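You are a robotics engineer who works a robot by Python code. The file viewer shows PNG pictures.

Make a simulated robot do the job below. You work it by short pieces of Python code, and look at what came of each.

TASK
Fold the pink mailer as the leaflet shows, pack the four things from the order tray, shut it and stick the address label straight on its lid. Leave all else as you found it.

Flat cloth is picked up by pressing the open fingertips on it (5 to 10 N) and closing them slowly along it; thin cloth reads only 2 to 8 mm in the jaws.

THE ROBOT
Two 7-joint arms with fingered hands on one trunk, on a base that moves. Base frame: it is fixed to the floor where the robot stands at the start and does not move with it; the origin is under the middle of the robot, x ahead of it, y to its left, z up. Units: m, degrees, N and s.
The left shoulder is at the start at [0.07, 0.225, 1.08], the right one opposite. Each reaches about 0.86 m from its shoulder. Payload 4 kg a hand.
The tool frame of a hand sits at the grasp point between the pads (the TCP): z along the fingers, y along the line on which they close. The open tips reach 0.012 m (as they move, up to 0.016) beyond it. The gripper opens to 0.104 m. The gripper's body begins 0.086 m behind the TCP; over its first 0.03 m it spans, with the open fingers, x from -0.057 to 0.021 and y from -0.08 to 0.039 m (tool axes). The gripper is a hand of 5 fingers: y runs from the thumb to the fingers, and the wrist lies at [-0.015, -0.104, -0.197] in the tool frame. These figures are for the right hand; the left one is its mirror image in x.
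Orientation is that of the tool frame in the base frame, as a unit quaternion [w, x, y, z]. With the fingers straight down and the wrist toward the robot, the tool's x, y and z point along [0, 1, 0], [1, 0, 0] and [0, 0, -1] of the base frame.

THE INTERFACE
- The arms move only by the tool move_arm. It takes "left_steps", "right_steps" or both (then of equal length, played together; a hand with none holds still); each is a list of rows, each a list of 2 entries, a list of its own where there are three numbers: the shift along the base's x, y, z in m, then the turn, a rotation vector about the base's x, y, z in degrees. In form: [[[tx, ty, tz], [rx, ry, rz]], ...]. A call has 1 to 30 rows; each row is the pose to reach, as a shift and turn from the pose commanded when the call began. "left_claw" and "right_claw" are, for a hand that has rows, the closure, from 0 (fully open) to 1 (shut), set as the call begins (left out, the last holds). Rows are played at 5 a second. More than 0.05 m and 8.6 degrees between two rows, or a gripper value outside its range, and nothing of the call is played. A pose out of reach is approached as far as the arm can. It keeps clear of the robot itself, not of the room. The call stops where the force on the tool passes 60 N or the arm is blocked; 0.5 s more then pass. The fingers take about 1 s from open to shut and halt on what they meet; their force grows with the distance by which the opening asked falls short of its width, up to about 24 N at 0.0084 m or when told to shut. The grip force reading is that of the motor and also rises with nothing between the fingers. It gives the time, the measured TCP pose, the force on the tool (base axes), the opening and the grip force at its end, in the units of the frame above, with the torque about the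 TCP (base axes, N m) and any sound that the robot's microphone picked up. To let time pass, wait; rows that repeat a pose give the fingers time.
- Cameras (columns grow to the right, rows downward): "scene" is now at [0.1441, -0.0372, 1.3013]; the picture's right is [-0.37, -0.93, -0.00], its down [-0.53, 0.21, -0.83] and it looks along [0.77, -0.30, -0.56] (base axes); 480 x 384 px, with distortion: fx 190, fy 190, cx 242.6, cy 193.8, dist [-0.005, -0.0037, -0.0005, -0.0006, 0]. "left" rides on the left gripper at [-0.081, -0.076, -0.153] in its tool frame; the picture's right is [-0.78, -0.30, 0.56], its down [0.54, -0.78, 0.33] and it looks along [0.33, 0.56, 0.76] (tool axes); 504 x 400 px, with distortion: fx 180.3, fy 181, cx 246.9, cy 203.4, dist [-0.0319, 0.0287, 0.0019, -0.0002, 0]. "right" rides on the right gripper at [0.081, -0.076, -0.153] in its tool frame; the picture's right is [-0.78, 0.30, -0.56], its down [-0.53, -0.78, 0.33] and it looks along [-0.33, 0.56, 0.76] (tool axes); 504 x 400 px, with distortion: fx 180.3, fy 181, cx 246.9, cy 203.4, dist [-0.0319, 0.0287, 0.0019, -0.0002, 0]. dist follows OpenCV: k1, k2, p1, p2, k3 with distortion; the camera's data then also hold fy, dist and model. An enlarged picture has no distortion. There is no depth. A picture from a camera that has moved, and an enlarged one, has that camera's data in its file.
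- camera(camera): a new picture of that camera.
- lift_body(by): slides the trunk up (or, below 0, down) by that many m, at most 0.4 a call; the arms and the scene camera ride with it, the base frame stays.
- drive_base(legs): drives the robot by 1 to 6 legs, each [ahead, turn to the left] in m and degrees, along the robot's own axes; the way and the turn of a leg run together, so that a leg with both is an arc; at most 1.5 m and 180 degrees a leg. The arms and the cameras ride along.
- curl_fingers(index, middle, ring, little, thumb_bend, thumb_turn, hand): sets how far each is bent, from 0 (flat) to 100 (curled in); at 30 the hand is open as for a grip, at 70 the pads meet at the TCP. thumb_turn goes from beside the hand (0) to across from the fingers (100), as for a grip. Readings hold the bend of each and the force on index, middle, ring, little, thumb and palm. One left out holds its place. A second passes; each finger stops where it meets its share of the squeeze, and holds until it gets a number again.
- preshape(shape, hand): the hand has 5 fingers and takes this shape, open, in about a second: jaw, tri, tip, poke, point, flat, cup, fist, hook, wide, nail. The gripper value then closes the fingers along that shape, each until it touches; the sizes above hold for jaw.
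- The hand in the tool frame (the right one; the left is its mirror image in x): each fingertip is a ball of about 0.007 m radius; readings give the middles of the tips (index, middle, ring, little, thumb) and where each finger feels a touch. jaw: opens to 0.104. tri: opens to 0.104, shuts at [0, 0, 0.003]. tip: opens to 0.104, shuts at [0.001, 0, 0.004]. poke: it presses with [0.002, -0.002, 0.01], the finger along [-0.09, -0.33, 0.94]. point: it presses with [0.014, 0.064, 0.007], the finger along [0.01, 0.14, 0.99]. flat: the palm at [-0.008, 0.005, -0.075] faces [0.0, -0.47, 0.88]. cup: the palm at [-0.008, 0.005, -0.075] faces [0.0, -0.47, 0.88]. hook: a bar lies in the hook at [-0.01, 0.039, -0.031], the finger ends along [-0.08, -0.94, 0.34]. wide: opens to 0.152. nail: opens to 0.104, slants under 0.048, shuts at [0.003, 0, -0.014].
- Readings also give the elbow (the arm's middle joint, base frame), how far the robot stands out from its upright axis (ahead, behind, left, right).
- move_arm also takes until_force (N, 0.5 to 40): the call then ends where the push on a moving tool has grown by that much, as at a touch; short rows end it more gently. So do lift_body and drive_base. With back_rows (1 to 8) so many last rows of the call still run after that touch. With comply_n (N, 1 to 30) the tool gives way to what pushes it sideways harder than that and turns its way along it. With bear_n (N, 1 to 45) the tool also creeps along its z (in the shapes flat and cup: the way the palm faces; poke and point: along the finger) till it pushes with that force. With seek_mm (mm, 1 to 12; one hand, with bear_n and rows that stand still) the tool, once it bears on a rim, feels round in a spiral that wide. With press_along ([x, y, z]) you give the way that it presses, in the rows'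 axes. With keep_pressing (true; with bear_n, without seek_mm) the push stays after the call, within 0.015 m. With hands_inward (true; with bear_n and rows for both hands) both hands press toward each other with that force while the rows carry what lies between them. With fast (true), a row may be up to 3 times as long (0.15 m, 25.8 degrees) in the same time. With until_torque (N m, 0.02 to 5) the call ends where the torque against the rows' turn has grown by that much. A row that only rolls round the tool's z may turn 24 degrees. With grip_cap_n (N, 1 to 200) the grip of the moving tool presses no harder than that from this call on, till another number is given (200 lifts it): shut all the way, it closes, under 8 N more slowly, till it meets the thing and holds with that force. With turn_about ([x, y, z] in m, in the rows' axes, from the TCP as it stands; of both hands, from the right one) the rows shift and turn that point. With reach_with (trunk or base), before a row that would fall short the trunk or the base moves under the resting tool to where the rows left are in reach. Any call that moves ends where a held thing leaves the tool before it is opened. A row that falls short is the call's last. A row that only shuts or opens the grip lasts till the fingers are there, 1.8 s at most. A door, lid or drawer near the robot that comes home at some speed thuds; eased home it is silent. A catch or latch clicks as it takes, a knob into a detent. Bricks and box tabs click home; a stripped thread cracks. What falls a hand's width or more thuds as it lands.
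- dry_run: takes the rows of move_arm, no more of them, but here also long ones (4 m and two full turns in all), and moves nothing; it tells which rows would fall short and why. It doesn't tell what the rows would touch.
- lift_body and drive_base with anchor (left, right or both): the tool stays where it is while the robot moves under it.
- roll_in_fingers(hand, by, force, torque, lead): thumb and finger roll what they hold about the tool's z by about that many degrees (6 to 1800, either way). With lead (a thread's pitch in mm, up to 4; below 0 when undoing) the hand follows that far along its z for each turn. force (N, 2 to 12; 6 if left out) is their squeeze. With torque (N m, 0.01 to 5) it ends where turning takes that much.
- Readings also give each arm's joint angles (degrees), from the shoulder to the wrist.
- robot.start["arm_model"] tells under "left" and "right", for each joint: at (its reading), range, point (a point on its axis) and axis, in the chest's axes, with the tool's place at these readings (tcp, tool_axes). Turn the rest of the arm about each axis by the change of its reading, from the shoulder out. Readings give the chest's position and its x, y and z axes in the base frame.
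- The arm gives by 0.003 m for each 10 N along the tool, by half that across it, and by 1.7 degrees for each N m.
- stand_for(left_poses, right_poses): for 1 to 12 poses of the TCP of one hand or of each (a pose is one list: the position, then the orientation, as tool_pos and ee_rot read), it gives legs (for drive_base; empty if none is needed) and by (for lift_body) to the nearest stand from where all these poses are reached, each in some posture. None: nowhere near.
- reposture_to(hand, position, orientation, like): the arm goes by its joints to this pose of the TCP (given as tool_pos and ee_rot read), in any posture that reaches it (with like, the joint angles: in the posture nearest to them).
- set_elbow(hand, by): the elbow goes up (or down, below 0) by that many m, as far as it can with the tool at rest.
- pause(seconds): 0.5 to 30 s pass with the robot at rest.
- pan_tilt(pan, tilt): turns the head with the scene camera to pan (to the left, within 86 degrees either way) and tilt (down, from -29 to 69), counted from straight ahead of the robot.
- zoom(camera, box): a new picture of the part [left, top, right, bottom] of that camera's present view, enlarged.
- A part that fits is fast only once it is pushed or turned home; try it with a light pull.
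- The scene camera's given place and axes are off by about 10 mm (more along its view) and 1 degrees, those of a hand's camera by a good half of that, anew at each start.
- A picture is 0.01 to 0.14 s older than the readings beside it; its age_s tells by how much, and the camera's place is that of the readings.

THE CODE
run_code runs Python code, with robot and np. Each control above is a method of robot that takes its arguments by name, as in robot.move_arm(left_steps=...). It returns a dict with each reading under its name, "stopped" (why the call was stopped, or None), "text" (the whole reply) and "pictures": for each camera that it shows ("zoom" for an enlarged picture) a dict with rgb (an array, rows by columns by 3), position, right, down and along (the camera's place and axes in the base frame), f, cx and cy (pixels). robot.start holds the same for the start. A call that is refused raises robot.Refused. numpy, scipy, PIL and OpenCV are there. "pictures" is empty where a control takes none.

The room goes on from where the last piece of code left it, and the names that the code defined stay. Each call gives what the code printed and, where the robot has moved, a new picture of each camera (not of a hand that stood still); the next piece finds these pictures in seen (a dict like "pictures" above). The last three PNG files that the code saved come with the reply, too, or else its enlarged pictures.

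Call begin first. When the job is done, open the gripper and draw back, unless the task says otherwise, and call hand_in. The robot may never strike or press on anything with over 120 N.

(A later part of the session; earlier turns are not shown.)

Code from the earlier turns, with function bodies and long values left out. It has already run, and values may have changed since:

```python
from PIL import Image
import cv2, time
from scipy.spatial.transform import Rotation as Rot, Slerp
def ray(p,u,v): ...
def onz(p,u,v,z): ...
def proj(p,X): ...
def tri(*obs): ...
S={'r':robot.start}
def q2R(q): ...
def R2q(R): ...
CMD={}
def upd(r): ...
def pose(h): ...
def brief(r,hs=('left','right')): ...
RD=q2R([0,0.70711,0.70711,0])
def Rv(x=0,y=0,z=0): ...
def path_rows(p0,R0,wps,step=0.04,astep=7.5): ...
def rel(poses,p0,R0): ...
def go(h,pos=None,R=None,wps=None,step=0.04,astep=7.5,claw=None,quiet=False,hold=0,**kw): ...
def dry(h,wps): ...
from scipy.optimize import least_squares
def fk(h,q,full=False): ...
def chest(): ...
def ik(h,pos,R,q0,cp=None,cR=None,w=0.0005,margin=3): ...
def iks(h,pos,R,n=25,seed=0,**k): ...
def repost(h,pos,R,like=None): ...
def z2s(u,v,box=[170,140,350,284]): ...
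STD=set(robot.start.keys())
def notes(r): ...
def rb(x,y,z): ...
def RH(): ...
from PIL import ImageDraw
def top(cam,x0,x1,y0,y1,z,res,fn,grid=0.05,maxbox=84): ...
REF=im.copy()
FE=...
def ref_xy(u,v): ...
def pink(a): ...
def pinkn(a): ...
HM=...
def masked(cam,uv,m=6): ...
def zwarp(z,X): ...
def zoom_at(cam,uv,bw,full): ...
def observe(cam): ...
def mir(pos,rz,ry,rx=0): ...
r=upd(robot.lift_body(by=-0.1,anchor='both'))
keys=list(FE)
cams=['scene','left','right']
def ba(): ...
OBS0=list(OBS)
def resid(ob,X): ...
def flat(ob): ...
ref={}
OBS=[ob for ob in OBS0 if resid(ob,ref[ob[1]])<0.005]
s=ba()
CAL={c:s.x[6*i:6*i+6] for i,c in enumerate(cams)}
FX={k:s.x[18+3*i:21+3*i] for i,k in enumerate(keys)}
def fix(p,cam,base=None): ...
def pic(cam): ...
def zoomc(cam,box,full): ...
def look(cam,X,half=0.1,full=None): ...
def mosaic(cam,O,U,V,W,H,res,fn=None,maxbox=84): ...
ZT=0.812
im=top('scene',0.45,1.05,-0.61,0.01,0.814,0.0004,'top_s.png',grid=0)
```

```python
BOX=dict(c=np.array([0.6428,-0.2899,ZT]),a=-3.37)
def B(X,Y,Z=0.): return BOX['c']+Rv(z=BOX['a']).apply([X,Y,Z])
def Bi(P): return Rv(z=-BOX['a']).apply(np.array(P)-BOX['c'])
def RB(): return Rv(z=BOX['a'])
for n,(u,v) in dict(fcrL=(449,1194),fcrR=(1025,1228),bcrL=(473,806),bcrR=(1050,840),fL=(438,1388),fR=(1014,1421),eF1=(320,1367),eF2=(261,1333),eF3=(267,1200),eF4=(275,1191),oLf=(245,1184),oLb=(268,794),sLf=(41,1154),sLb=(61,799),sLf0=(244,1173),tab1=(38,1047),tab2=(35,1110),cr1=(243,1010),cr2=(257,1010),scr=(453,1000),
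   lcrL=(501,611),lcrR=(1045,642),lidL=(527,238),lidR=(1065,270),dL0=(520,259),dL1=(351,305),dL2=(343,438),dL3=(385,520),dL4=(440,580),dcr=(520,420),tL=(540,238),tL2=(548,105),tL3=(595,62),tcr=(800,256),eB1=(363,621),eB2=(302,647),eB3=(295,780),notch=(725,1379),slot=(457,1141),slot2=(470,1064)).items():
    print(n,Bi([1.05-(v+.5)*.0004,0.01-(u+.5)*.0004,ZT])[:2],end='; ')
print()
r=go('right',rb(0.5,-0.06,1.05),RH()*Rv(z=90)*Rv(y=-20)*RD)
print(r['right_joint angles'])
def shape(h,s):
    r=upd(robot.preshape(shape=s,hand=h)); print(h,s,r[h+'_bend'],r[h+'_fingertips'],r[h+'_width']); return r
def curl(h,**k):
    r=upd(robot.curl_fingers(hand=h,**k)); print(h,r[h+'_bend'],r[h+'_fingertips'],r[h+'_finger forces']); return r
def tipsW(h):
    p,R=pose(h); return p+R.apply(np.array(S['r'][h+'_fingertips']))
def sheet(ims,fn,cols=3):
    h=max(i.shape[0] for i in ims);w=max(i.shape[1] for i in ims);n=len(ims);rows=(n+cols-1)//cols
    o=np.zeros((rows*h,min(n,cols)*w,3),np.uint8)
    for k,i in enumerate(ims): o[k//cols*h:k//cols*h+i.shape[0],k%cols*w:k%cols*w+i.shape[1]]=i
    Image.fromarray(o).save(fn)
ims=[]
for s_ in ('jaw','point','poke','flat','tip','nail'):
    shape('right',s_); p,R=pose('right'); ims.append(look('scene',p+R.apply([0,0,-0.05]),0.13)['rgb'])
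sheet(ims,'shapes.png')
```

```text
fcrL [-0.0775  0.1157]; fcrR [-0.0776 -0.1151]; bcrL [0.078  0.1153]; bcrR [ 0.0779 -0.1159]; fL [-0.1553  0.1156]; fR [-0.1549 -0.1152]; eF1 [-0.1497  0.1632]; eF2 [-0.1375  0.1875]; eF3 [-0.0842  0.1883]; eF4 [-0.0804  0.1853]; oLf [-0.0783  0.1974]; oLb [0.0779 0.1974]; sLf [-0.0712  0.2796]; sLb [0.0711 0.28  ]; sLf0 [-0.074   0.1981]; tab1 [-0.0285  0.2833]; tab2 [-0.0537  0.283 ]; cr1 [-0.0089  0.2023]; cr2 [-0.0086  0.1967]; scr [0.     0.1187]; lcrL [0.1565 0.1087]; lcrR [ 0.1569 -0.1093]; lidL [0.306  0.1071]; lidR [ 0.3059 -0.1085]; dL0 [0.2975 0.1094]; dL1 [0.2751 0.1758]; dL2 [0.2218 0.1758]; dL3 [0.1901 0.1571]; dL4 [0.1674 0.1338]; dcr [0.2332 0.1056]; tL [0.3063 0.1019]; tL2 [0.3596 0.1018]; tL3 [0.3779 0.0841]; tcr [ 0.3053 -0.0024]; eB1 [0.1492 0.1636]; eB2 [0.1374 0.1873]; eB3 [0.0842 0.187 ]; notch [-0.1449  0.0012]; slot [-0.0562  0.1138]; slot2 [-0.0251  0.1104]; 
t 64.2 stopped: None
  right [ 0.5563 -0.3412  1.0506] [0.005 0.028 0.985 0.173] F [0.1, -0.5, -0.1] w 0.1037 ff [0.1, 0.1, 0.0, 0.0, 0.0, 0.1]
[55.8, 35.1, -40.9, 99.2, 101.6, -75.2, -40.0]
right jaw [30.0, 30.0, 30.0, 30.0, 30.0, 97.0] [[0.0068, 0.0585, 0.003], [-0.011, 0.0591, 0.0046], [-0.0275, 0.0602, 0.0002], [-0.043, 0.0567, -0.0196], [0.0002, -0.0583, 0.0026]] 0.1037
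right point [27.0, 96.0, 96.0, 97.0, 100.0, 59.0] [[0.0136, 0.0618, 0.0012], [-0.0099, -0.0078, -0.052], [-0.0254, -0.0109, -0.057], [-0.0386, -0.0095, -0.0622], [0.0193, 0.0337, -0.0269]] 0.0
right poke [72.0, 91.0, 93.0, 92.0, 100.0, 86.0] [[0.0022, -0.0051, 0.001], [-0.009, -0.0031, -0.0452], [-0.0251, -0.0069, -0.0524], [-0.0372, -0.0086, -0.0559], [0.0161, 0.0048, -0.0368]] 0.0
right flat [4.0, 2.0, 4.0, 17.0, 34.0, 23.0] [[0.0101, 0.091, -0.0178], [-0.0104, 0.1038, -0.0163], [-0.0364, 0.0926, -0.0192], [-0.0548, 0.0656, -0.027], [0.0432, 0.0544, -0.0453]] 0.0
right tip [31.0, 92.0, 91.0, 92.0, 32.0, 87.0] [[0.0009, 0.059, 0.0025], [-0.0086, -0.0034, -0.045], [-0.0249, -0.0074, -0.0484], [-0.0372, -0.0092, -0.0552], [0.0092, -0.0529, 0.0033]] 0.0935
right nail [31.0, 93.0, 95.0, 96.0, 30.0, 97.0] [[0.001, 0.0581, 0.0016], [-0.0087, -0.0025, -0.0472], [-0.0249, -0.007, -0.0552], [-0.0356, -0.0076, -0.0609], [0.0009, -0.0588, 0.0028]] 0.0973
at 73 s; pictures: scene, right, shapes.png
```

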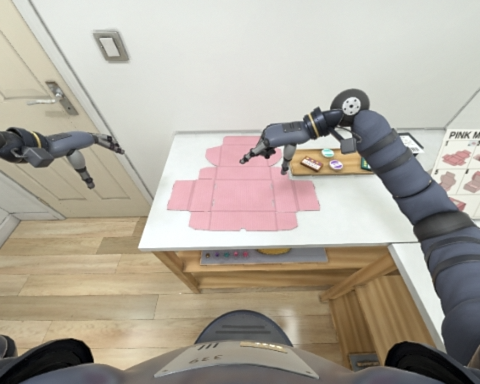

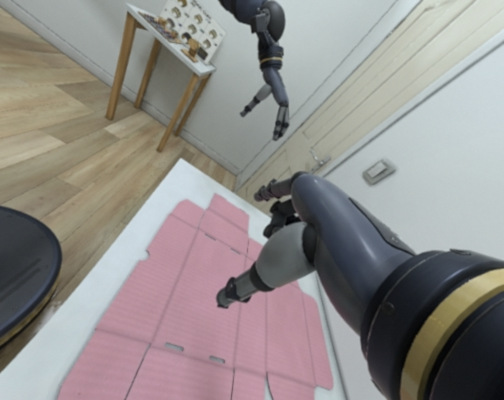

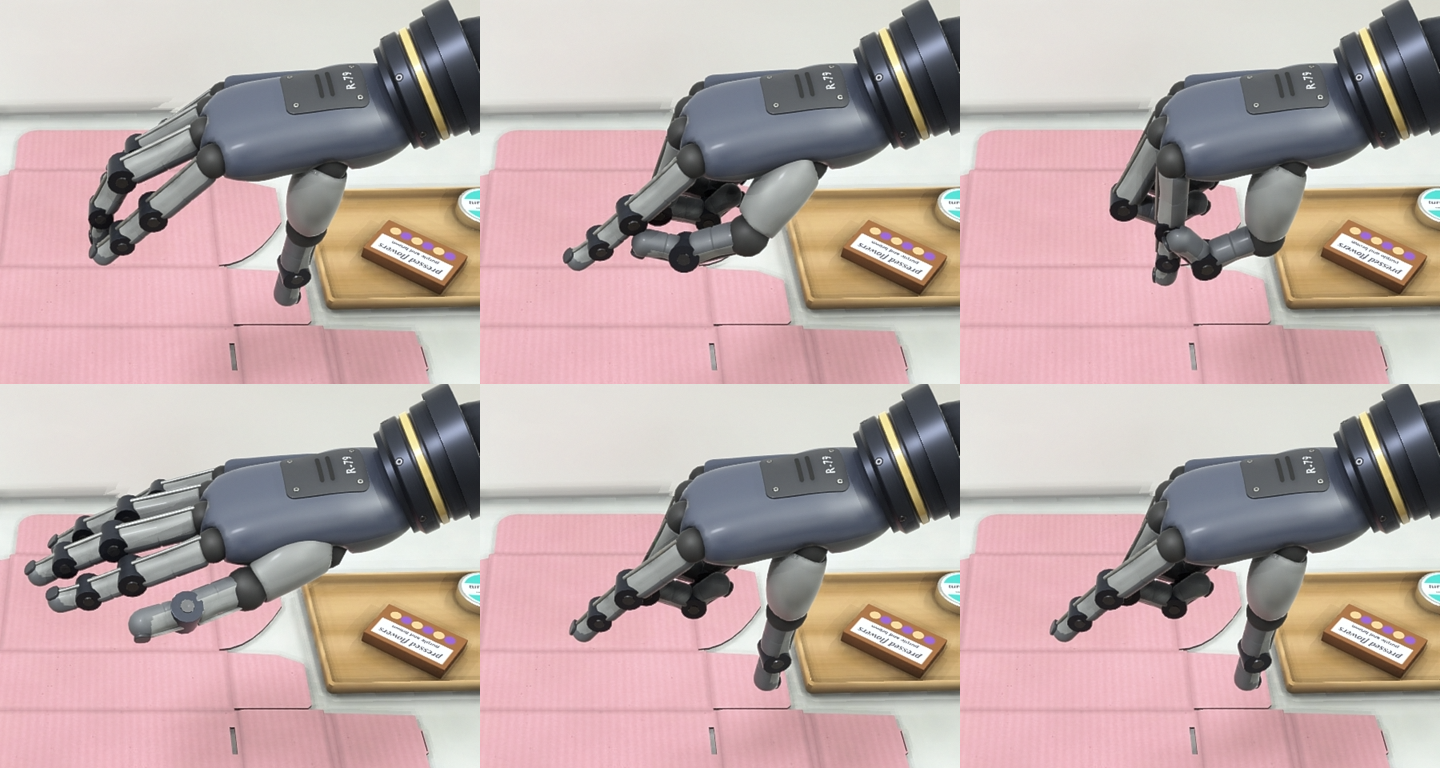

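```python
Rt=RH()*Rv(y=35)*Rv(z=90)*Rv(y=-35)*RD
dry('right',[(rb(0.42,0.0,1.08),Rt)])
r=go('right',rb(0.42,0.0,1.08),Rt)
def handview(h,res=0.0004,y=(-0.12,0.12),z=(-0.16,0.03),x=0.0,cam='scene'):
    p,R=pose(h)
    im=mosaic(cam,p+R.apply([x,y[1],z[0]]),R.apply([0,-1,0]),R.apply([0,0,1]),y[1]-y[0],z[1]-z[0],res)
    I=Image.fromarray(im);d=ImageDraw.Draw(I)
    for a in np.arange(-0.12,0.121,0.02):
        for b in np.arange(-0.16,0.031,0.02):
            u,v=(y[1]-a)/res,(b-z[0])/res; c=(255,0,0) if abs(a)+abs(b)<1e-6 else (0,0,255); d.line([u-2,v,u+2,v],fill=c); d.line([u,v-2,u,v+2],fill=c)
    for t in S['r'][h+'_fingertips']:
        u,v=(y[1]-t[1])/res,(t[2]-z[0])/res; d.ellipse([u-2,v-2,u+2,v+2],fill=(0,255,0))
    return np.array(I)
ims=[handview('right')]
def claw(h,c,n=6,**k):
    r=upd(robot.move_arm(**{h+'_steps':[[[0,0,0],[0,0,0]]]*n,h+'_claw':c},**k)); print(h,'claw',c,'w',r[h+'_width'],r[h+'_bend'],r[h+'_fingertips'][0],r[h+'_fingertips'][4],r[h+'_finger forces'],r[h+'_contact_force']); notes(r); return r
for c in (0.55,0.75,0.9):
    claw('right',c); ims.append(handview('right'))
shape('right','point'); ims.append(handview('right'))
shape('right','flat'); ims.append(handview('right'))
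sheet(ims,'shapes.png')
```

```text
every row is in reach
right fingertips at the last pose, as now bent (base frame): [[0.499, -0.228, 1.107], [0.506, -0.307, 1.105], [0.521, -0.315, 1.099], [0.532, -0.32, 1.097], [0.455, -0.321, 1.052]]
t 76.4 stopped: None
  right [ 0.4787 -0.2754  1.0799] [-0.279  0.116  0.906  0.296] F [0.4, -0.2, 0.4] w 0.0973 ff [0.0, 0.0, 0.0, 0.1, 0.1, 0.0]
right claw 0.55 w 0.048 [60.0, 93.0, 95.0, 96.0, 39.0, 100.0] [0.0011, 0.031, -0.0147] [0.0019, -0.0326, -0.0143] [0.0, 0.1, 0.0, 0.1, 0.0, 0.0] [-0.8, 0.1, -0.3]
   >> left_mean force: [0.02, -0.04, -0.14]
   >> right_mean force: [0.15, -0.06, -0.14]
right claw 0.75 w 0.0262 [71.0, 93.0, 95.0, 96.0, 50.0, 100.0] [0.0028, 0.0199, -0.0137] [0.002, -0.0203, -0.0154] [0.0, 0.0, 0.1, 0.0, 0.0, 0.0] [0.8, -0.1, 0.4]
   >> left_mean force: [-0.21, -0.08, -0.03]
   >> right_mean force: [-0.04, 0.06, 0.07]
right claw 0.9 w 0.0109 [74.0, 93.0, 95.0, 96.0, 50.0, 100.0] [0.0038, 0.0125, -0.0128] [0.0028, -0.0132, -0.0158] [0.1, 0.0, 0.1, 0.0, 0.1, 0.0] [0.3, 0.3, 0.7]
   >> left_mean force: [0.05, 0.09, -0.17]
   >> right_mean force: [0.11, -0.03, 0.18]
right point [28.0, 97.0, 97.0, 97.0, 100.0, 57.0] [[0.0126, 0.0602, 0.0021], [-0.0103, -0.0083, -0.0514], [-0.0252, -0.0101, -0.0581], [-0.0366, -0.01, -0.0637], [0.0189, 0.033, -0.0271]] 0.0002
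right flat [3.0, 3.0, 8.0, 17.0, 20.0, 13.0] [[0.0113, 0.0924, -0.0191], [-0.0103, 0.1024, -0.0151], [-0.0317, 0.0894, -0.0147], [-0.0554, 0.065, -0.027], [0.0424, 0.0551, -0.0464]] 0.0002
at 88 s; pictures: scene, right, shapes.png
```

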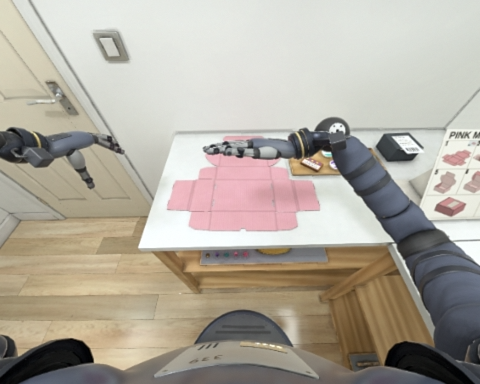

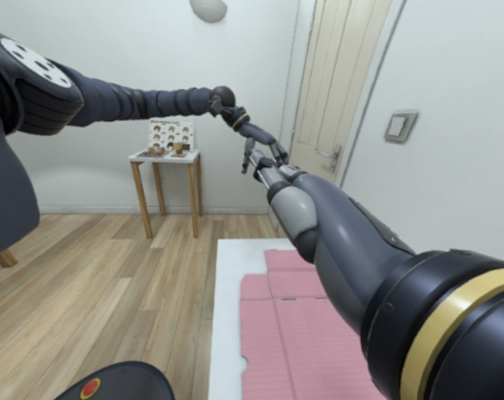

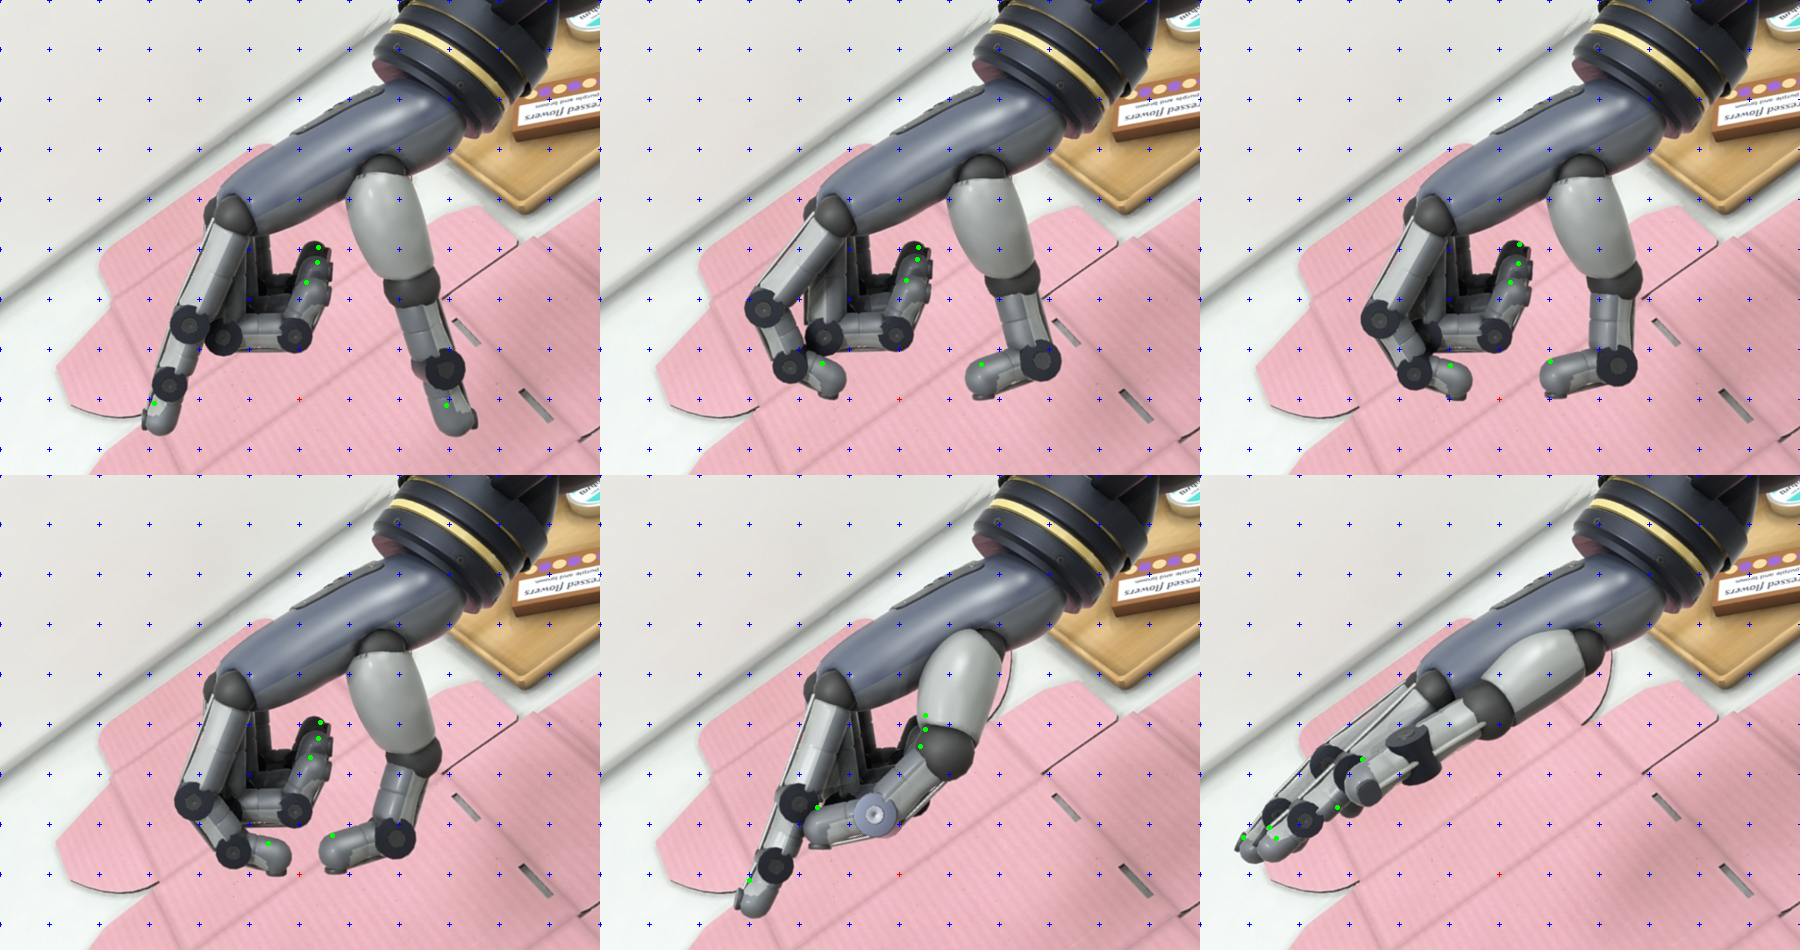

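```python
def sync(h): CMD[h]=list(pose(h))
for h in CMD: sync(h)
def short(r): return ('out of reach' in r['text']) or bool(r['stopped'])
def play(P,claws=None,quiet=False,**kw):
    """P: {hand:[(pos,R),...]} dense absolute poses"""
    n=max(len(v) for v in P.values()); P={h:list(v)+[v[-1]]*(n-len(v)) for h,v in P.items()}
    i=0
    while i<n:
        a={}
        for h in P:
            a[h+'_steps']=rel(P[h][i:i+30],*CMD[h])
            if claws and h in claws: a[h+'_claw']=claws[h]
        r=upd(robot.move_arm(**a,**kw))
        bad=short(r) or any(k in kw for k in('bear_n','comply_n','reach_with'))
        for h in P:
            p,R=pose(h); pc,Rc=P[h][i:i+30][-1]
            if bad or np.linalg.norm(p-pc)>0.006: sync(h)
            else:
                k=0.3 if np.linalg.norm(r[h+'_contact_force'])<1.8 else 0.0
                CMD[h]=[pc+k*(p-pc),Rot.from_rotvec(k*(R*Rc.inv()).as_rotvec())*Rc]
        i+=30
        if short(r): break
    if not quiet: rep(r,P.keys())
    return r
def rep(r,hs):
    s='t%.0f '%r['time']+(('STOP '+str(r['stopped'])+' ') if r['stopped'] else '')
    for h in hs:
        s+='| %s tcpB %s idxB %s F %s ff %s w %.4f '%(h[0],Bi(r[h+'_tool_pos']).round(4),Bi(tipsW(h)[0]).round(4),RB().inv().apply(r.get(h+'_mean force',r[h+'_contact_force'])).round(1),r[h+'_finger forces'],r[h+'_width'])
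    print(s); notes(r)
def notes(r):
    for l in r['text'].split('\n'):
        k=l.split(':')[0]
        if k not in STD and l.strip() and 'joints allow' not in l and 'mean force' not in l: print('   >>',l)
def dense(h,wps,pt=None,step=0.04,astep=7.5):
    """wps: [(pos of tool point pt, R)]; straight lines of pt"""
    pt=np.zeros(3) if pt is None else np.array(pt,float)
    p,R=CMD[h]
    if np.linalg.norm(pt)>0.05: step=min(step,0.033)
    return [(q-Q.apply(pt),Q) for q,Q in path_rows(p+R.apply(pt),R,wps,step,astep)]
def go(h,pos=None,R=None,wps=None,pt=None,step=0.04,astep=7.5,claw=None,hold=0,**kw):
    P=dense(h,wps or [(pos,R)],pt,step,astep); P+=[P[-1]]*hold
    return play({h:P},{h:claw} if claw is not None else None,**kw)
def go2(Lw,Rw,ptL=None,ptR=None,step=0.04,astep=7.5,hold=0,claws=None,**kw):
    """same number of waypoints for both hands; segments are synchronised"""
    P={'left':[],'right':[]}; cur={}; pts={'left':np.zeros(3) if ptL is None else np.array(ptL),'right':np.zeros(3) if ptR is None else np.array(ptR)}
    if ptL is not None or ptR is not None: step=min(step,0.033)
    for h in P: cur[h]=(CMD[h][0]+CMD[h][1].apply(pts[h]),CMD[h][1])
    for wl,wr in zip(Lw,Rw):
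        W={'left':wl,'right':wr}; n=1
        for h in P:
            W[h]=(np.array(W[h][0],float) if W[h][0] is not None else cur[h][0],W[h][1] if W[h][1] is not None else cur[h][1])
            n=max(n,len(path_rows(*cur[h],[W[h]],step,astep)))
        for h in P:
            p,R=cur[h]; rv=(W[h][1]*R.inv()).as_rotvec()
            for i in range(1,n+1):
                Q=Rot.from_rotvec(rv*i/n)*R; P[h].append((p+(W[h][0]-p)*i/n-Q.apply(pts[h]),Q))
            cur[h]=W[h]
    for h in P: P[h]+=[P[h][-1]]*hold
    return play(P,claws,**kw)
def tip(h,i=0): return np.array(S['r'][h+'_fingertips'][i],float)
def Rh(rz=0,pitch=0,roll=0):
    """box-frame hand orientation: fingers down, wrist to -X; pitch>0 points fingers forward; roll about forward axis; then yaw"""
    return RB()*Rv(z=rz)*Rv(x=roll)*Rv(y=-pitch)*RD
def touch(h,d,f=2.0,step=0.002,**kw):
    p,R=CMD[h]; return go(h,p+np.array(d),R,step=step,until_force=f,**kw)
shape('right','point'); shape('left','point')
go('right',[0.55,-0.45,1.05],Rh(40,10),pt=tip('right'))
go2([([0.5,0.0,0.92],Rh(-20,10)),([0.5,0.0,0.84],None)],[([0.5,-0.56,0.92],Rh(20,10)),([0.5,-0.56,0.84],None)],ptL=tip('left'),ptR=tip('right'))
for h in ('right','left'):
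    r=touch(h,[0,0,-0.035],f=2.5); print(h,tipsW(h)[0])
    r=upd(robot.pause(seconds=1)); rep(r,[h]); print(tipsW(h)[0], r[h+'_joint angles'])
```

```text
right point [27.0, 96.0, 97.0, 96.0, 97.0, 57.0] [[0.0143, 0.0634, -0.0013], [-0.0102, -0.0083, -0.0514], [-0.0247, -0.0096, -0.0582], [-0.0367, -0.0096, -0.0607], [0.0187, 0.0337, -0.027]] 0.0002
left point [28.0, 97.0, 98.0, 96.0, 96.0, 58.0] [[-0.0132, 0.0645, -0.001], [0.009, -0.0079, -0.0522], [0.0247, -0.0101, -0.0603], [0.0373, -0.0105, -0.0612], [-0.0188, 0.0331, -0.0271]] 0.0001
t92 | r tcpB [-0.1212 -0.2156  0.2273] idxB [-0.0836 -0.1657  0.238 ] F [-0.8  0.3 -0.5] ff [0.1, 0.0, 0.0, 0.0, 0.0, 0.0] w 0.0002 
t95 | l tcpB [-0.2123  0.3154  0.018 ] idxB [-0.1593  0.2802  0.0288] F [0.9 0.2 0.4] ff [0.0, 0.1, 0.0, 0.0, 0.0, 0.1] w 0.0001 | r tcpB [-0.1792 -0.312   0.0169] idxB [-0.1267 -0.2781  0.0278] F [0.2 0.8 0.4] ff [0.0, 0.0, 0.0, 0.1, 0.1, 0.0] w 0.0002 
t97 STOP stopped in row 10 (right hand): the force on the tool changed by as much as was asked; the commanded pose now lies on the row's line, as far along as the tool got | r tcpB [-0.1787 -0.3117  0.0023] idxB [-0.1252 -0.2771  0.0138] F [-0.5  0.1  2.8] ff [1.8, 0.0, 0.0, 0.0, 0.0, 0.0] w 0.0002 
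   >> right_touch: [[0.0128, 0.0615, 0.0054], -, -, -, -]
   >> stopped in row 10 (right hand): the force on the tool changed by as much as was asked; the commanded pose now lies on the row's line, as far along as the tool got
right [ 0.5015 -0.5592  0.8258]
t98 | r tcpB [-0.1786 -0.3119  0.0023] idxB [-0.1251 -0.2773  0.0138] F [-0.   0.4  2.3] ff [1.5, 0.0, 0.1, 0.0, 0.0, 0.1] w 0.0958 
   >> right_touch: [[0.0137, 0.0624, 0.0049], -, -, -, -]
[ 0.5016 -0.5594  0.8258] [14.2, 84.6, -57.8, 124.4, 3.8, -24.6, 70.4]
t101 STOP stopped in row 11 (left hand): the force on the tool changed by as much as was asked; the commanded pose now lies on the row's line, as far along as the tool got | l tcpB [-0.2115  0.3154  0.0017] idxB [-0.1581  0.2815  0.0134] F [ 0.7 -0.7  2.5] ff [1.5, 0.0, 0.1, 0.0, 0.0, 0.0] w 0.0959 
   >> left_touch: [[-0.0146, 0.0618, 0.005], -, -, -, -]
   >> right_touch: [[0.0136, 0.0612, 0.0056], -, -, -, -]
   >> stopped in row 11 (left hand): the force on the tool changed by as much as was asked; the commanded pose now lies on the row's line, as far along as the tool got
left [0.5015 0.0004 0.8254]
t102 | l tcpB [-0.2114  0.3152  0.0022] idxB [-0.1579  0.2802  0.0131] F [ 0.4 -0.1  2.2] ff [2.9, 0.0, 0.1, 0.0, 0.0, 0.1] w 0.0000 
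   >> left_touch: [[-0.0144, 0.0619, 0.0062], -, -, -, -]
   >> right_touch: [[0.0128, 0.0612, 0.0055], -, -, -, -]
[ 0.5016 -0.0009  0.8251] [36.3, 89.6, -86.0, 128.4, -11.1, -24.8, 84.9]
at 102 s; pictures: scene, right, left
```

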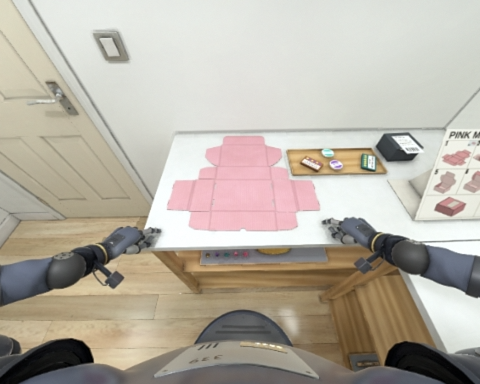

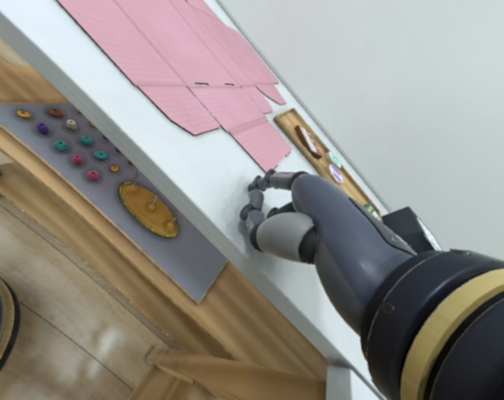

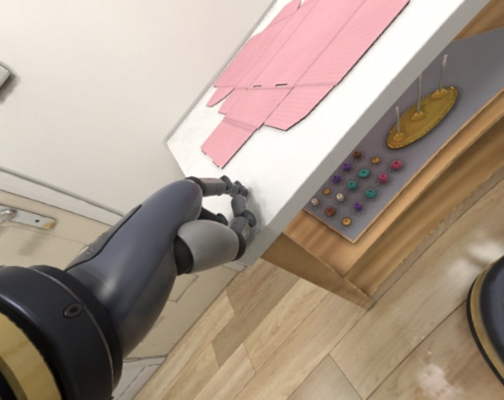

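```python
ZT=0.8186
def ba2(extra=[]):
    def f(x):
        res=[]; X=x[18:].reshape(-1,3)
        for cam,k,o,Rc,d in OBS+extra:
            c=x[6*cams.index(cam):][:6]
            o2=o+Rc@c[:3]; w=Rc@Rot.from_rotvec(c[3:]).apply(d); D=(X[keys.index(k)] if isinstance(k,str) else k)-o2
            res.append((D-(D@w)*w)/0.0006)
        res.append(x[:18]/np.tile([.008]*3+[.015]*3,3)); res.append((X[:,2]-(ZT+.0015))/0.0005)
        return np.concatenate(res)
    x0=np.r_[np.zeros(18),np.array([ref_xy(*FE[k]) for k in keys]).ravel()]
    return least_squares(f,x0,loss='soft_l1',x_scale=0.001)
s=ba2(); print(np.sqrt(np.mean(s.fun**2))*0.6,'mm')
CAL={c:s.x[6*i:6*i+6] for i,c in enumerate(cams)}
for c in cams: print(c,CAL[c][:3],np.degrees(CAL[c][3:]))
FX={k:s.x[18+3*i:21+3*i] for i,k in enumerate(keys)}
c=np.mean([FX[k] for k in('slFL','slBL','slFR','slBR')],0); d=(FX['slFL']+FX['slBL']-FX['slFR']-FX['slBR'])/2
print(c,np.degrees(np.arctan2(-d[0],d[1])),np.linalg.norm(d))
def mark(z,pts,r=0.007,col=(0,255,0)):
    I=Image.fromarray(np.array(z['rgb']).astype(np.uint8));d=ImageDraw.Draw(I)
    for X in pts:
        u,v=proj(z,X)[0]; rr=r*z['f']/((X-z['position'])@z['along']); d.ellipse([u-rr,v-rr,u+rr,v+rr],outline=col)
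    return np.array(I)
ims=[]
for cam,h in(('scene','left'),('scene','right'),('left','left'),('right','right')):
    T=tipsW(h); ims.append(mark(look(cam,T[0],0.04),T[[0,4]]))
sheet(ims,'chk.png',2)
```

```text
0.5624283760081141 mm
scene [ 0.005  -0.0027 -0.0054] [-0.0898 -0.568  -0.1422]
left [ 0.0003 -0.004   0.0028] [ 0.672  -0.6586  0.0894]
right [ 0.0003  0.0001 -0.0028] [-0.2409 -0.0486  0.1987]
[ 0.6433 -0.29    0.8199] -3.3923308379515973 0.22473445868552072
at 102 s; pictures: chk.png
```

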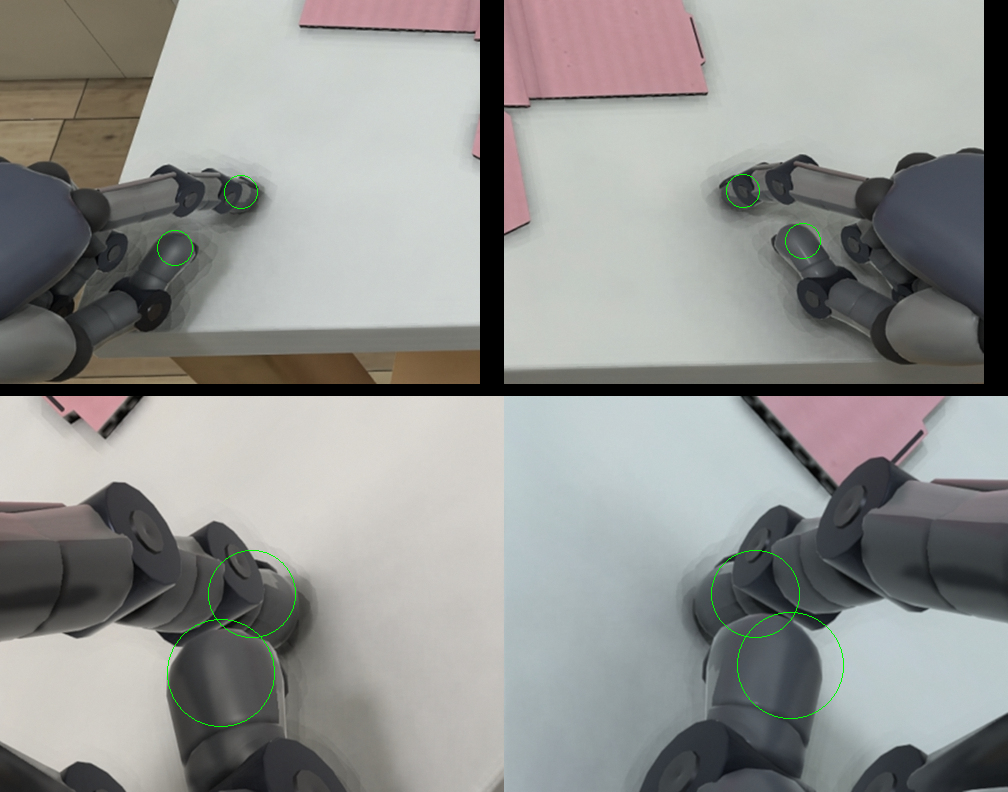

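```python
BOX=dict(c=np.array([0.6433,-0.290,ZT]),a=-3.38)
ANG=dict(f=0,b=0,lid=0,tk=0,dL=0,dR=0,efL=0,efR=0,ebL=0,ebR=0,sL=0,sR=0,iL=0,iR=0)
D2,W2,HF,HB,LD=0.0778,0.1185,0.0775,0.0787,0.149
def panels(A=None):
    """box frame; each panel: origin, u (along hinge), v (away from hinge), n (inner face normal), polygon in (u,v)"""
    A={**ANG,**(A or {})}; P={}
    def hinge(o,u,v,n,a):
        a=np.radians(a); return np.array(o,float),np.array(u,float),np.cos(a)*np.array(v)+np.sin(a)*np.array(n),np.cos(a)*np.array(n)-np.sin(a)*np.array(v)
    ex,ey,ez=np.eye(3); z0=0.0008
    P['base']=(np.array([0,0,z0]),ey,ex,ez,[(-W2,-D2),(W2,-D2),(W2,D2),(-W2,D2)])
    ear=[(0.002,0),(0.003,0.069),(0.0065,0.0725),(0.0597,0.0725),(0.072,0.048),(0.0755,0)]
    for k,s,H in(('f',-1,HF),('b',1,HB)):
        o,u,v,n=hinge([s*D2,0,z0],ey,s*ex,ez,A[k]); P[k]=(o,u,v,n,[(-.1155,0),(.1155,0),(.1155,H),(-.1155,H)])
        for sd,t in(('L',1),('R',-1)): P['e'+k+sd]=hinge(o+t*.115*u,v,t*u,n,A['e'+k+sd])+(ear,)
    o,u,v,n,_=P['b']; o,u,v,n=hinge(o+HB*v,u,v,n,A['lid']); P['lid']=(o,u,v,n,[(-.1078,0),(.1078,0),(.1078,LD),(-.1078,LD)])
    for sd,t in(('L',1),('R',-1)): P['d'+sd]=hinge(o+t*.1065*u,v,t*u,n,A['d'+sd])+([(0.003,0),(.005,.012),(.0107,.027),(.0334,.0505),(.065,.0693),(.1184,.0693),(.1415,0)],)
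    P['tk']=hinge(o+LD*v,u,v,n,A['tk'])+([(-.102,0),(.102,0),(.102,.054),(.097,.067),(.084,.0725),(-.084,.0725),(-.097,.067),(-.102,.054)],)
    for sd,t in(('L',1),('R',-1)):
        o,u,v,n=hinge([0,t*W2,z0],ex,t*ey,ez,A['s'+sd]); P['s'+sd]=(o,u,v,n,[(-.078,0),(.078,0),(.078,.078),(-.078,.078)])
        o,u,v,n=hinge(o+.078*v,u,v,n,A['i'+sd]/2); o,u,v,n=hinge(o+.0057*v,u,v,n,A['i'+sd]/2)
        P['i'+sd]=(o,u,v,n,[(-.074,0),(.074,0),(.0712,.0777),(.054,.0777),(.053,.081),(.028,.081),(.027,.0777),(-.027,.0777),(-.028,.081),(-.053,.081),(-.054,.0777),(-.0712,.0777)])
    return P
def pp(k,a,b,c=0,A=None):
    o,u,v,n,_=panels(A)[k]; return B(*(o+a*u+b*v+c*n))
def overlay(z,A=None,col=(0,255,0),only=None,img=None):
    I=Image.fromarray(np.array(z['rgb'] if img is None else img).astype(np.uint8));d=ImageDraw.Draw(I)
    for k,(o,u,v,n,poly) in panels(A).items():
        if only and k not in only: continue
        X=np.array([B(*(o+a*u+b*v)) for a,b in poly+poly[:1]])
        if ((X-z['position'])@z['along']).min()<0.02: continue
        d.line([tuple(q) for q in proj(z,X)],fill=col,width=1)
    return np.array(I)
def finger_chain(base,tp,L,axis):
    base=np.array(base,float);d=tp-base;dist=np.linalg.norm(d);e=d/dist;nn=np.cross(axis,e);nn/=np.linalg.norm(nn)
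    best=None
    for a in np.radians(np.arange(0,110,2.)):
        th=np.array([0,a,a*1.75]);pts=np.cumsum(np.stack([L*np.cos(th),L*np.sin(th)],1),0);r_=np.linalg.norm(pts[-1])
        if best is None or abs(r_-dist)<best[0]: best=(abs(r_-dist),pts)
    pts=best[1];ph=np.arctan2(pts[-1,1],pts[-1,0]);c,s=np.cos(ph),np.sin(ph);k=dist/np.linalg.norm(pts[-1])
    return [base]+[base+k*((c*x+s*y)*e+(c*y-s*x)*nn) for x,y in pts]
def hand_spheres(h,tips=None):
    T=np.array(tips if tips is not None else S['r'][h+'_fingertips'],float).copy(); m=np.array([1,1,1.]) if h=='right' else np.array([-1,1,1.]); T*=m
    out=[]
    def cap(a,b,r,nm):
        a,b=np.array(a,float),np.array(b,float);n=max(2,int(np.linalg.norm(b-a)/0.006)+1)
        for t in np.linspace(0,1,n): out.append((a+(b-a)*t,r,nm))
    for i,(b,L,nm) in enumerate([((.011,.029,-.080),(.047,.026,.016),'idx'),((-.009,.034,-.079),(.05,.029,.017),'mid'),((-.027,.031,-.081),(.047,.027,.016),'rng'),((-.044,.024,-.085),(.038,.02,.015),'lit')]):
        ch=finger_chain(b,T[i],np.array(L),np.array([1.,0,0]))
        for j in range(3): cap(ch[j],ch[j+1],(.009,.008,.007)[j],nm+str(j))
    ch=finger_chain((.006,-.030,-.096),T[4],np.array([.047,.035,.022]),np.array([-1.,0,0]))
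    for j in range(3): cap(ch[j],ch[j+1],(.015,.0095,.008)[j],'th'+str(j))
    for x in(.006,-.018,-.042): cap((x,.022,-.085),(x,-.045,-.120),.016,'palm')
    cap((-.015,-.068,-.148),(-.015,-.104,-.197),.042,'cuff'); cap((.081,-.076,-.153),(.09,-.088,-.17),.024,'cam'); cap((.081,-.085,-.168),(.0,-.095,-.18),.01,'camarm')
    return np.array([o[0] for o in out])*m,np.array([o[1] for o in out]),[o[2] for o in out]
def poly_d(P2,poly):
    poly=np.array(poly);a=poly;b=np.roll(poly,-1,0);ab=b-a
    t=np.clip(((P2[:,None]-a)*ab).sum(2)/(ab*ab).sum(1),0,1);d=np.linalg.norm(P2[:,None]-(a+t[...,None]*ab),axis=2).min(1)
    x,y=P2[:,0:1],P2[:,1:2];ins=(((a[:,1]>y)!=(b[:,1]>y))&(x<(ab[:,0]*(y-a[:,1])/(ab[:,1]+1e-12)+a[:,0]))).sum(1)%2==1
    return np.where(ins,0,d)
def clear(h,p,R,A=None,sph=None,thr=0.012):
    C,r_,nm=sph or hand_spheres(h); W=Bi(p+R.apply(C)); out={}
    d=W[:,2]-r_;i=d.argmin()
    if d[i]<thr: out['table']=(round(d[i]*1000),nm[i])
    for k,(o,u,v,n,poly) in panels(A).items():
        Q=W-o;d=np.hypot(poly_d(np.stack([Q@u,Q@v],1),poly),Q@n)-r_-.0008;i=d.argmin()
        if d[i]<thr: out[k]=(round(d[i]*1000),nm[i]+('+' if (Q@n)[i]>0 else '-'))
    return out
def hh(pl,Rl,pr,Rr,sl=None,sr=None):
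    Cl,rl,nl=sl or hand_spheres('left');Cr,rr,nr=sr or hand_spheres('right')
    d=np.linalg.norm((pl+Rl.apply(Cl))[:,None]-(pr+Rr.apply(Cr))[None],axis=2)-rl[:,None]-rr[None];i,j=np.unravel_index(d.argmin(),d.shape)
    return round(d[i,j]*1000),nl[i],nr[j]
go2([(CMD['left'][0]+[0,0,0.1],None)],[(CMD['right'][0]+[0,0,0.1],None)])
shape('left','jaw'); shape('right','nail'); claw('right',0.6)
z=look('scene',B(0.08,0,0),0.33); Image.fromarray(cv2.resize(overlay(z),None,fx=2,fy=2)).save('ov.png')
```

```text
t103 | l tcpB [-0.2133  0.3147  0.0968] idxB [-0.1599  0.2795  0.1073] F [0.2 0.2 0.3] ff [0.1, 0.0, 0.1, 0.0, 0.0, 0.0] w 0.0961 | r tcpB [-0.1779 -0.3116  0.0957] idxB [-0.1251 -0.2787  0.1071] F [ 0.5 -0.6  0.2] ff [0.0, 0.0, 0.0, 0.0, 0.0, 0.0] w 0.0961 
left jaw [32.0, 33.0, 34.0, 41.0, 35.0, 97.0] [[-0.0056, 0.0579, 0.0023], [0.0114, 0.0549, 0.0042], [0.0284, 0.054, 0.0016], [0.0446, 0.0473, -0.0141], [-0.0012, -0.0542, 0.0027]] 0.092
right nail [30.0, 94.0, 96.0, 96.0, 34.0, 96.0] [[0.001, 0.0589, 0.0023], [-0.0094, -0.0057, -0.0478], [-0.0242, -0.0074, -0.056], [-0.0358, -0.0094, -0.0613], [0.0015, -0.054, 0.0034]] 0.0985
right claw 0.6 w 0.0413 [63.0, 93.0, 95.0, 96.0, 42.0, 100.0] [0.0007, 0.0274, -0.0129] [0.0004, -0.0288, -0.0153] [0.1, 0.1, 0.0, 0.0, 0.1, 0.0] [0.1, 0.1, -0.6]
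at 109 s; pictures: scene, right, left, ov.png
```

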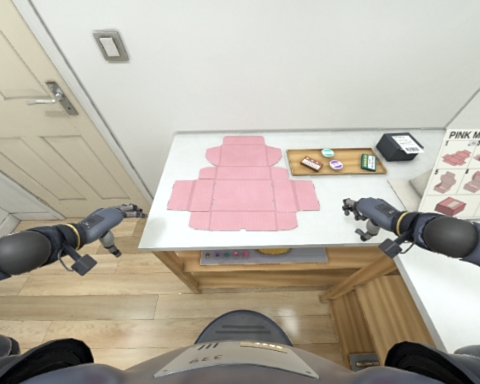

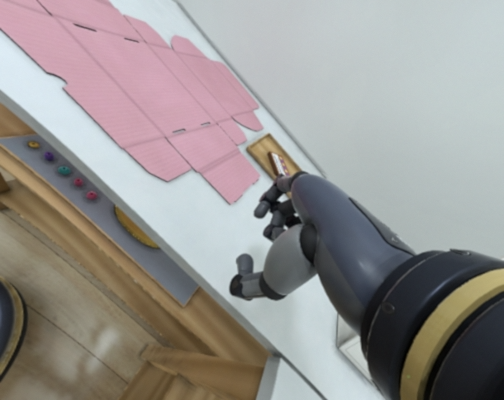

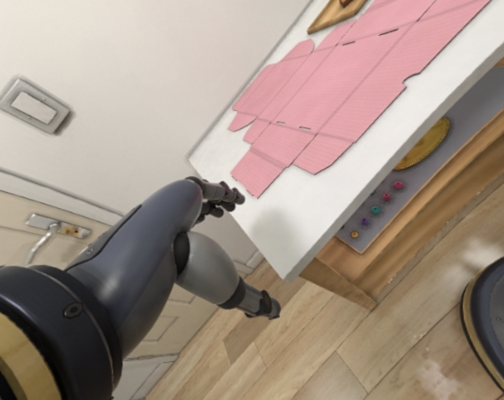

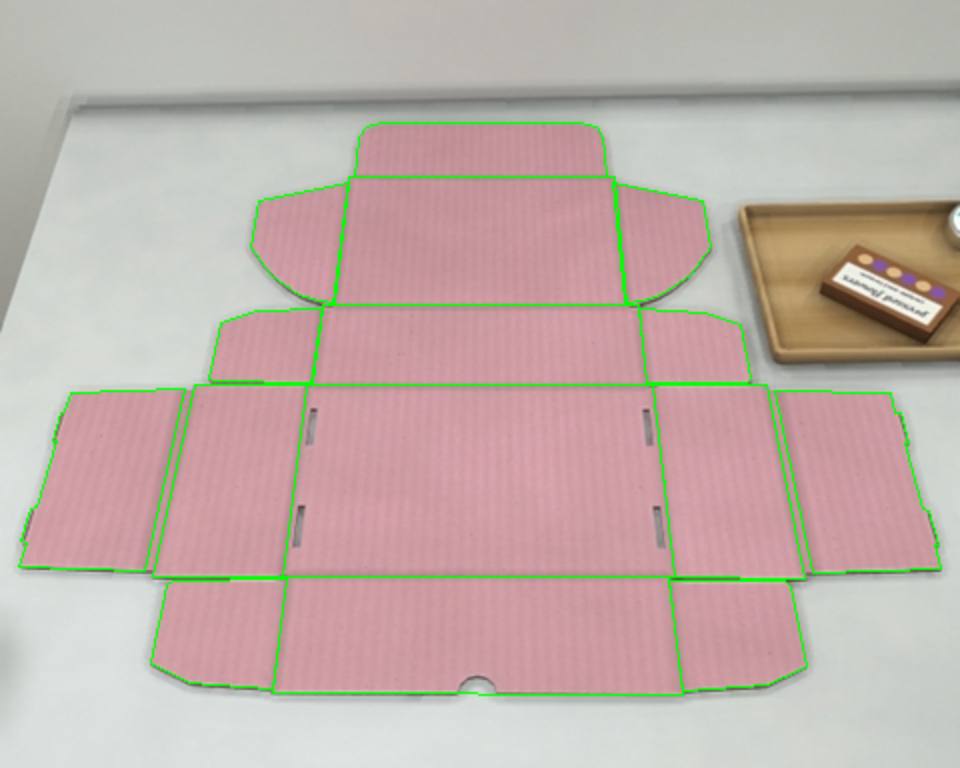

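```python
print(Bi(pose('left')[0]),Bi(CMD['left'][0]),Bi(pose('right')[0]),Bi(CMD['right'][0]),chest()[0])
for h in CMD: sync(h)
Rl=Rh(-70,0); Rr=Rh(0,6); th=tip('right',4)
pl=B(0.015,0.04,0.013); pr=B(-0.175,-0.06,0.01)-Rr.apply(th)
print(hh(pl,Rl,pr,Rr),hh(pl,Rl,pr+RB().apply([0.12,0,0.07]),Rr),clear('right',pr,Rr),clear('left',pl,Rl))
go2([(B(0.015,0.1,0.1),Rl),(B(0.015,0.04,0.03),Rl)],[(pr+[0,0,0.08],Rr),(pr+[0,0,0.02],Rr)])
r=touch('left',[0,0,-0.03],f=5); print(r['left_joint angles'],r['left_elbow'])
r=touch('right',[0,0,-0.03],f=1.5); print(Bi(tipsW('right')),r['right_joint angles'])
T=tipsW('right')
sheet([look('right',T[4],0.04)['rgb'],look('scene',T[4],0.08)['rgb']],'a.png')
```

```text
[-0.2133  0.3148  0.0965] [-0.2124  0.3152  0.0956] [-0.1777 -0.3116  0.0955] [-0.1788 -0.3117  0.0957] [ 0.0594 -0.2555  1.201 ]
(110, 'idx0', 'idx0') (31, 'cam', 'cam') {'table': (2, 'th2'), 'f': (5, 'idx2+')} {'table': (2, 'mid2'), 'base': (1, 'mid2+')}
t114 | l tcpB [0.0133 0.0413 0.0293] idxB [ 0.0276 -0.0151  0.0269] F [ 0.4 -1.   1.1] ff [0.1, 0.1, 0.0, 0.2, 0.1, 0.0] w 0.0945 | r tcpB [-0.1468 -0.0609  0.0191] idxB [-0.1209 -0.0602  0.0349] F [-0.1  0.4  0.2] ff [0.0, 0.0, 0.0, 0.0, 0.1, 0.0] w 0.0413 
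t117 STOP stopped in row 10 (left hand): the force on the tool changed by as much as was asked; the commanded pose now lies on the row's line, as far along as the tool got | l tcpB [0.0166 0.0404 0.0153] idxB [ 0.0311 -0.016   0.0135] F [ 0.7 -0.2  0.1] ff [0.0, 0.8, 0.1, 0.1, 0.1, 0.1] w 0.0944 
   >> left_touch: [-, [0.0077, 0.0618, 0.0121], -, -, -]
   >> stopped in row 10 (left hand): the force on the tool changed by as much as was asked; the commanded pose now lies on the row's line, as far along as the tool got
[58.7, 23.9, -67.4, 71.9, 80.2, -56.2, -33.8] [0.4177, 0.0661, 1.0492]
t120 STOP stopped in row 12 (right hand): the force on the tool changed by as much as was asked; the commanded pose now lies on the row's line, as far along as the tool got | r tcpB [-0.1465 -0.0612 -0.0023] idxB [-0.1206 -0.0606  0.0134] F [0.3 0.2 0.7] ff [0.0, 0.0, 0.1, 0.1, 0.5, 0.0] w 0.0413 
   >> right_touch: [-, -, -, -, [-0.0028, -0.0301, -0.0063]]
   >> stopped in row 12 (right hand): the force on the tool changed by as much as was asked; the commanded pose now lies on the row's line, as far along as the tool got
[[-0.1206 -0.0606  0.0134]
 [-0.1556 -0.0713  0.0442]
 [-0.1588 -0.0867  0.0514]
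 [-0.1612 -0.098   0.0589]
 [-0.1762 -0.0603  0.0097]] [28.6, 28.6, -66.4, 121.6, -2.4, -89.8, 69.4]
at 121 s; pictures: scene, right, left, a.png
```

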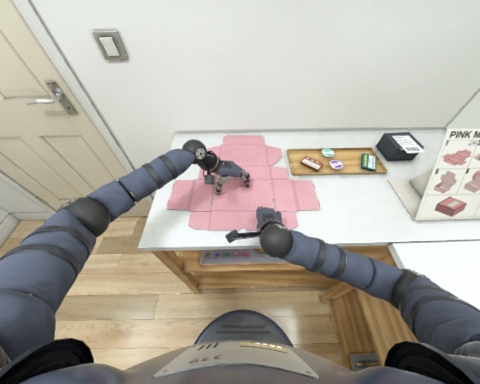

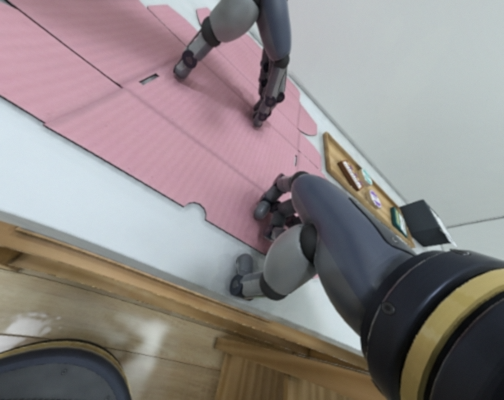

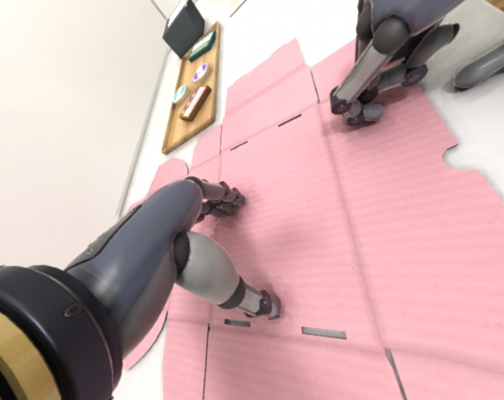

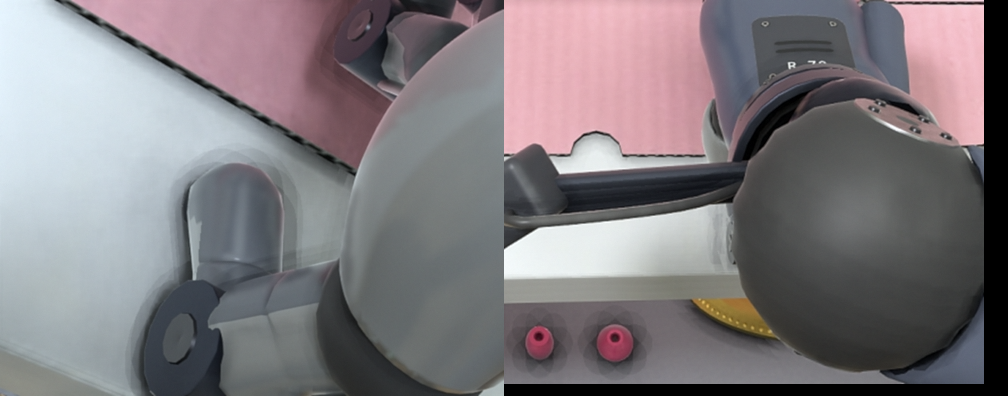

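```python
def nudge(h,d,n=3,R=None,**kw):
    p,Q=CMD[h]; d=RB().apply(d); L=np.linalg.norm(d)
    return go(h,p+d,R,step=kw.pop('step',max(L/n,1e-4)),hold=kw.pop('hold',2),**kw)
nudge('left',[0,0,-0.003])
nudge('right',[0,0,-0.0007])
ims=[]
for i in range(3):
    r=nudge('right',[0.007 if i<2 else 0.004,0,0],n=4); print(Bi(tipsW('right')[4]), r['left_contact_force'])
    ims.append(look('right',tipsW('right')[4],0.035)['rgb'])
sheet(ims,'a.png')
```

```text
t124 | l tcpB [0.0171 0.0403 0.0155] idxB [ 0.0314 -0.0161  0.0137] F [-0.1  0.8  3.5] ff [0.0, 3.4, 0.0, 0.0, 0.1, 0.0] w 0.0943 
   >> left_touch: [-, [0.0103, 0.0606, 0.0122], -, -, -]
t126 | r tcpB [-0.1465 -0.061  -0.0023] idxB [-0.1206 -0.0603  0.0134] F [ 0.  -0.5 -0.2] ff [0.1, 0.0, 0.0, 0.1, 0.0, 0.0] w 0.0417 
   >> left_touch: [-, [0.0107, 0.0621, 0.013], -, -, -]
t127 | r tcpB [-0.1383 -0.0623 -0.0019] idxB [-0.1124 -0.0616  0.0138] F [0.2 0.1 0.1] ff [0.0, 0.0, 0.1, 0.0, 0.0, 0.0] w 0.0417 
   >> left_touch: [-, [0.0104, 0.0619, 0.0121], -, -, -]
[-0.1679 -0.0614  0.01  ] [-0.9, 1.3, 3.3]
t129 | r tcpB [-0.1336 -0.0616 -0.003 ] idxB [-0.1077 -0.0609  0.0127] F [-0.5  0.4  3.1] ff [0.0, 0.0, 0.1, 0.1, 2.7, 0.0] w 0.0417 
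   >> left_touch: [-, [0.0103, 0.0622, 0.0112], -, -, -]
   >> right_touch: [-, -, -, -, [-0.002, -0.0316, -0.007]]
[-0.1643 -0.0595  0.0082] [0.3, 0.9, 2.2]
t132 | r tcpB [-0.13   -0.0618 -0.0027] idxB [-0.1041 -0.061   0.013 ] F [-2.7 -0.6  2.7] ff [0.0, 0.0, 0.1, 0.0, 4.9, 0.0] w 0.0417 
   >> left_touch: [-, [0.0106, 0.0619, 0.0104], -, -, -]
   >> right_touch: [-, -, -, -, [-0.0024, -0.0279, -0.0071]]
[-0.1601 -0.0614  0.0096] [1.1, 0.3, 3.4]
at 132 s; pictures: scene, right, a.png
```

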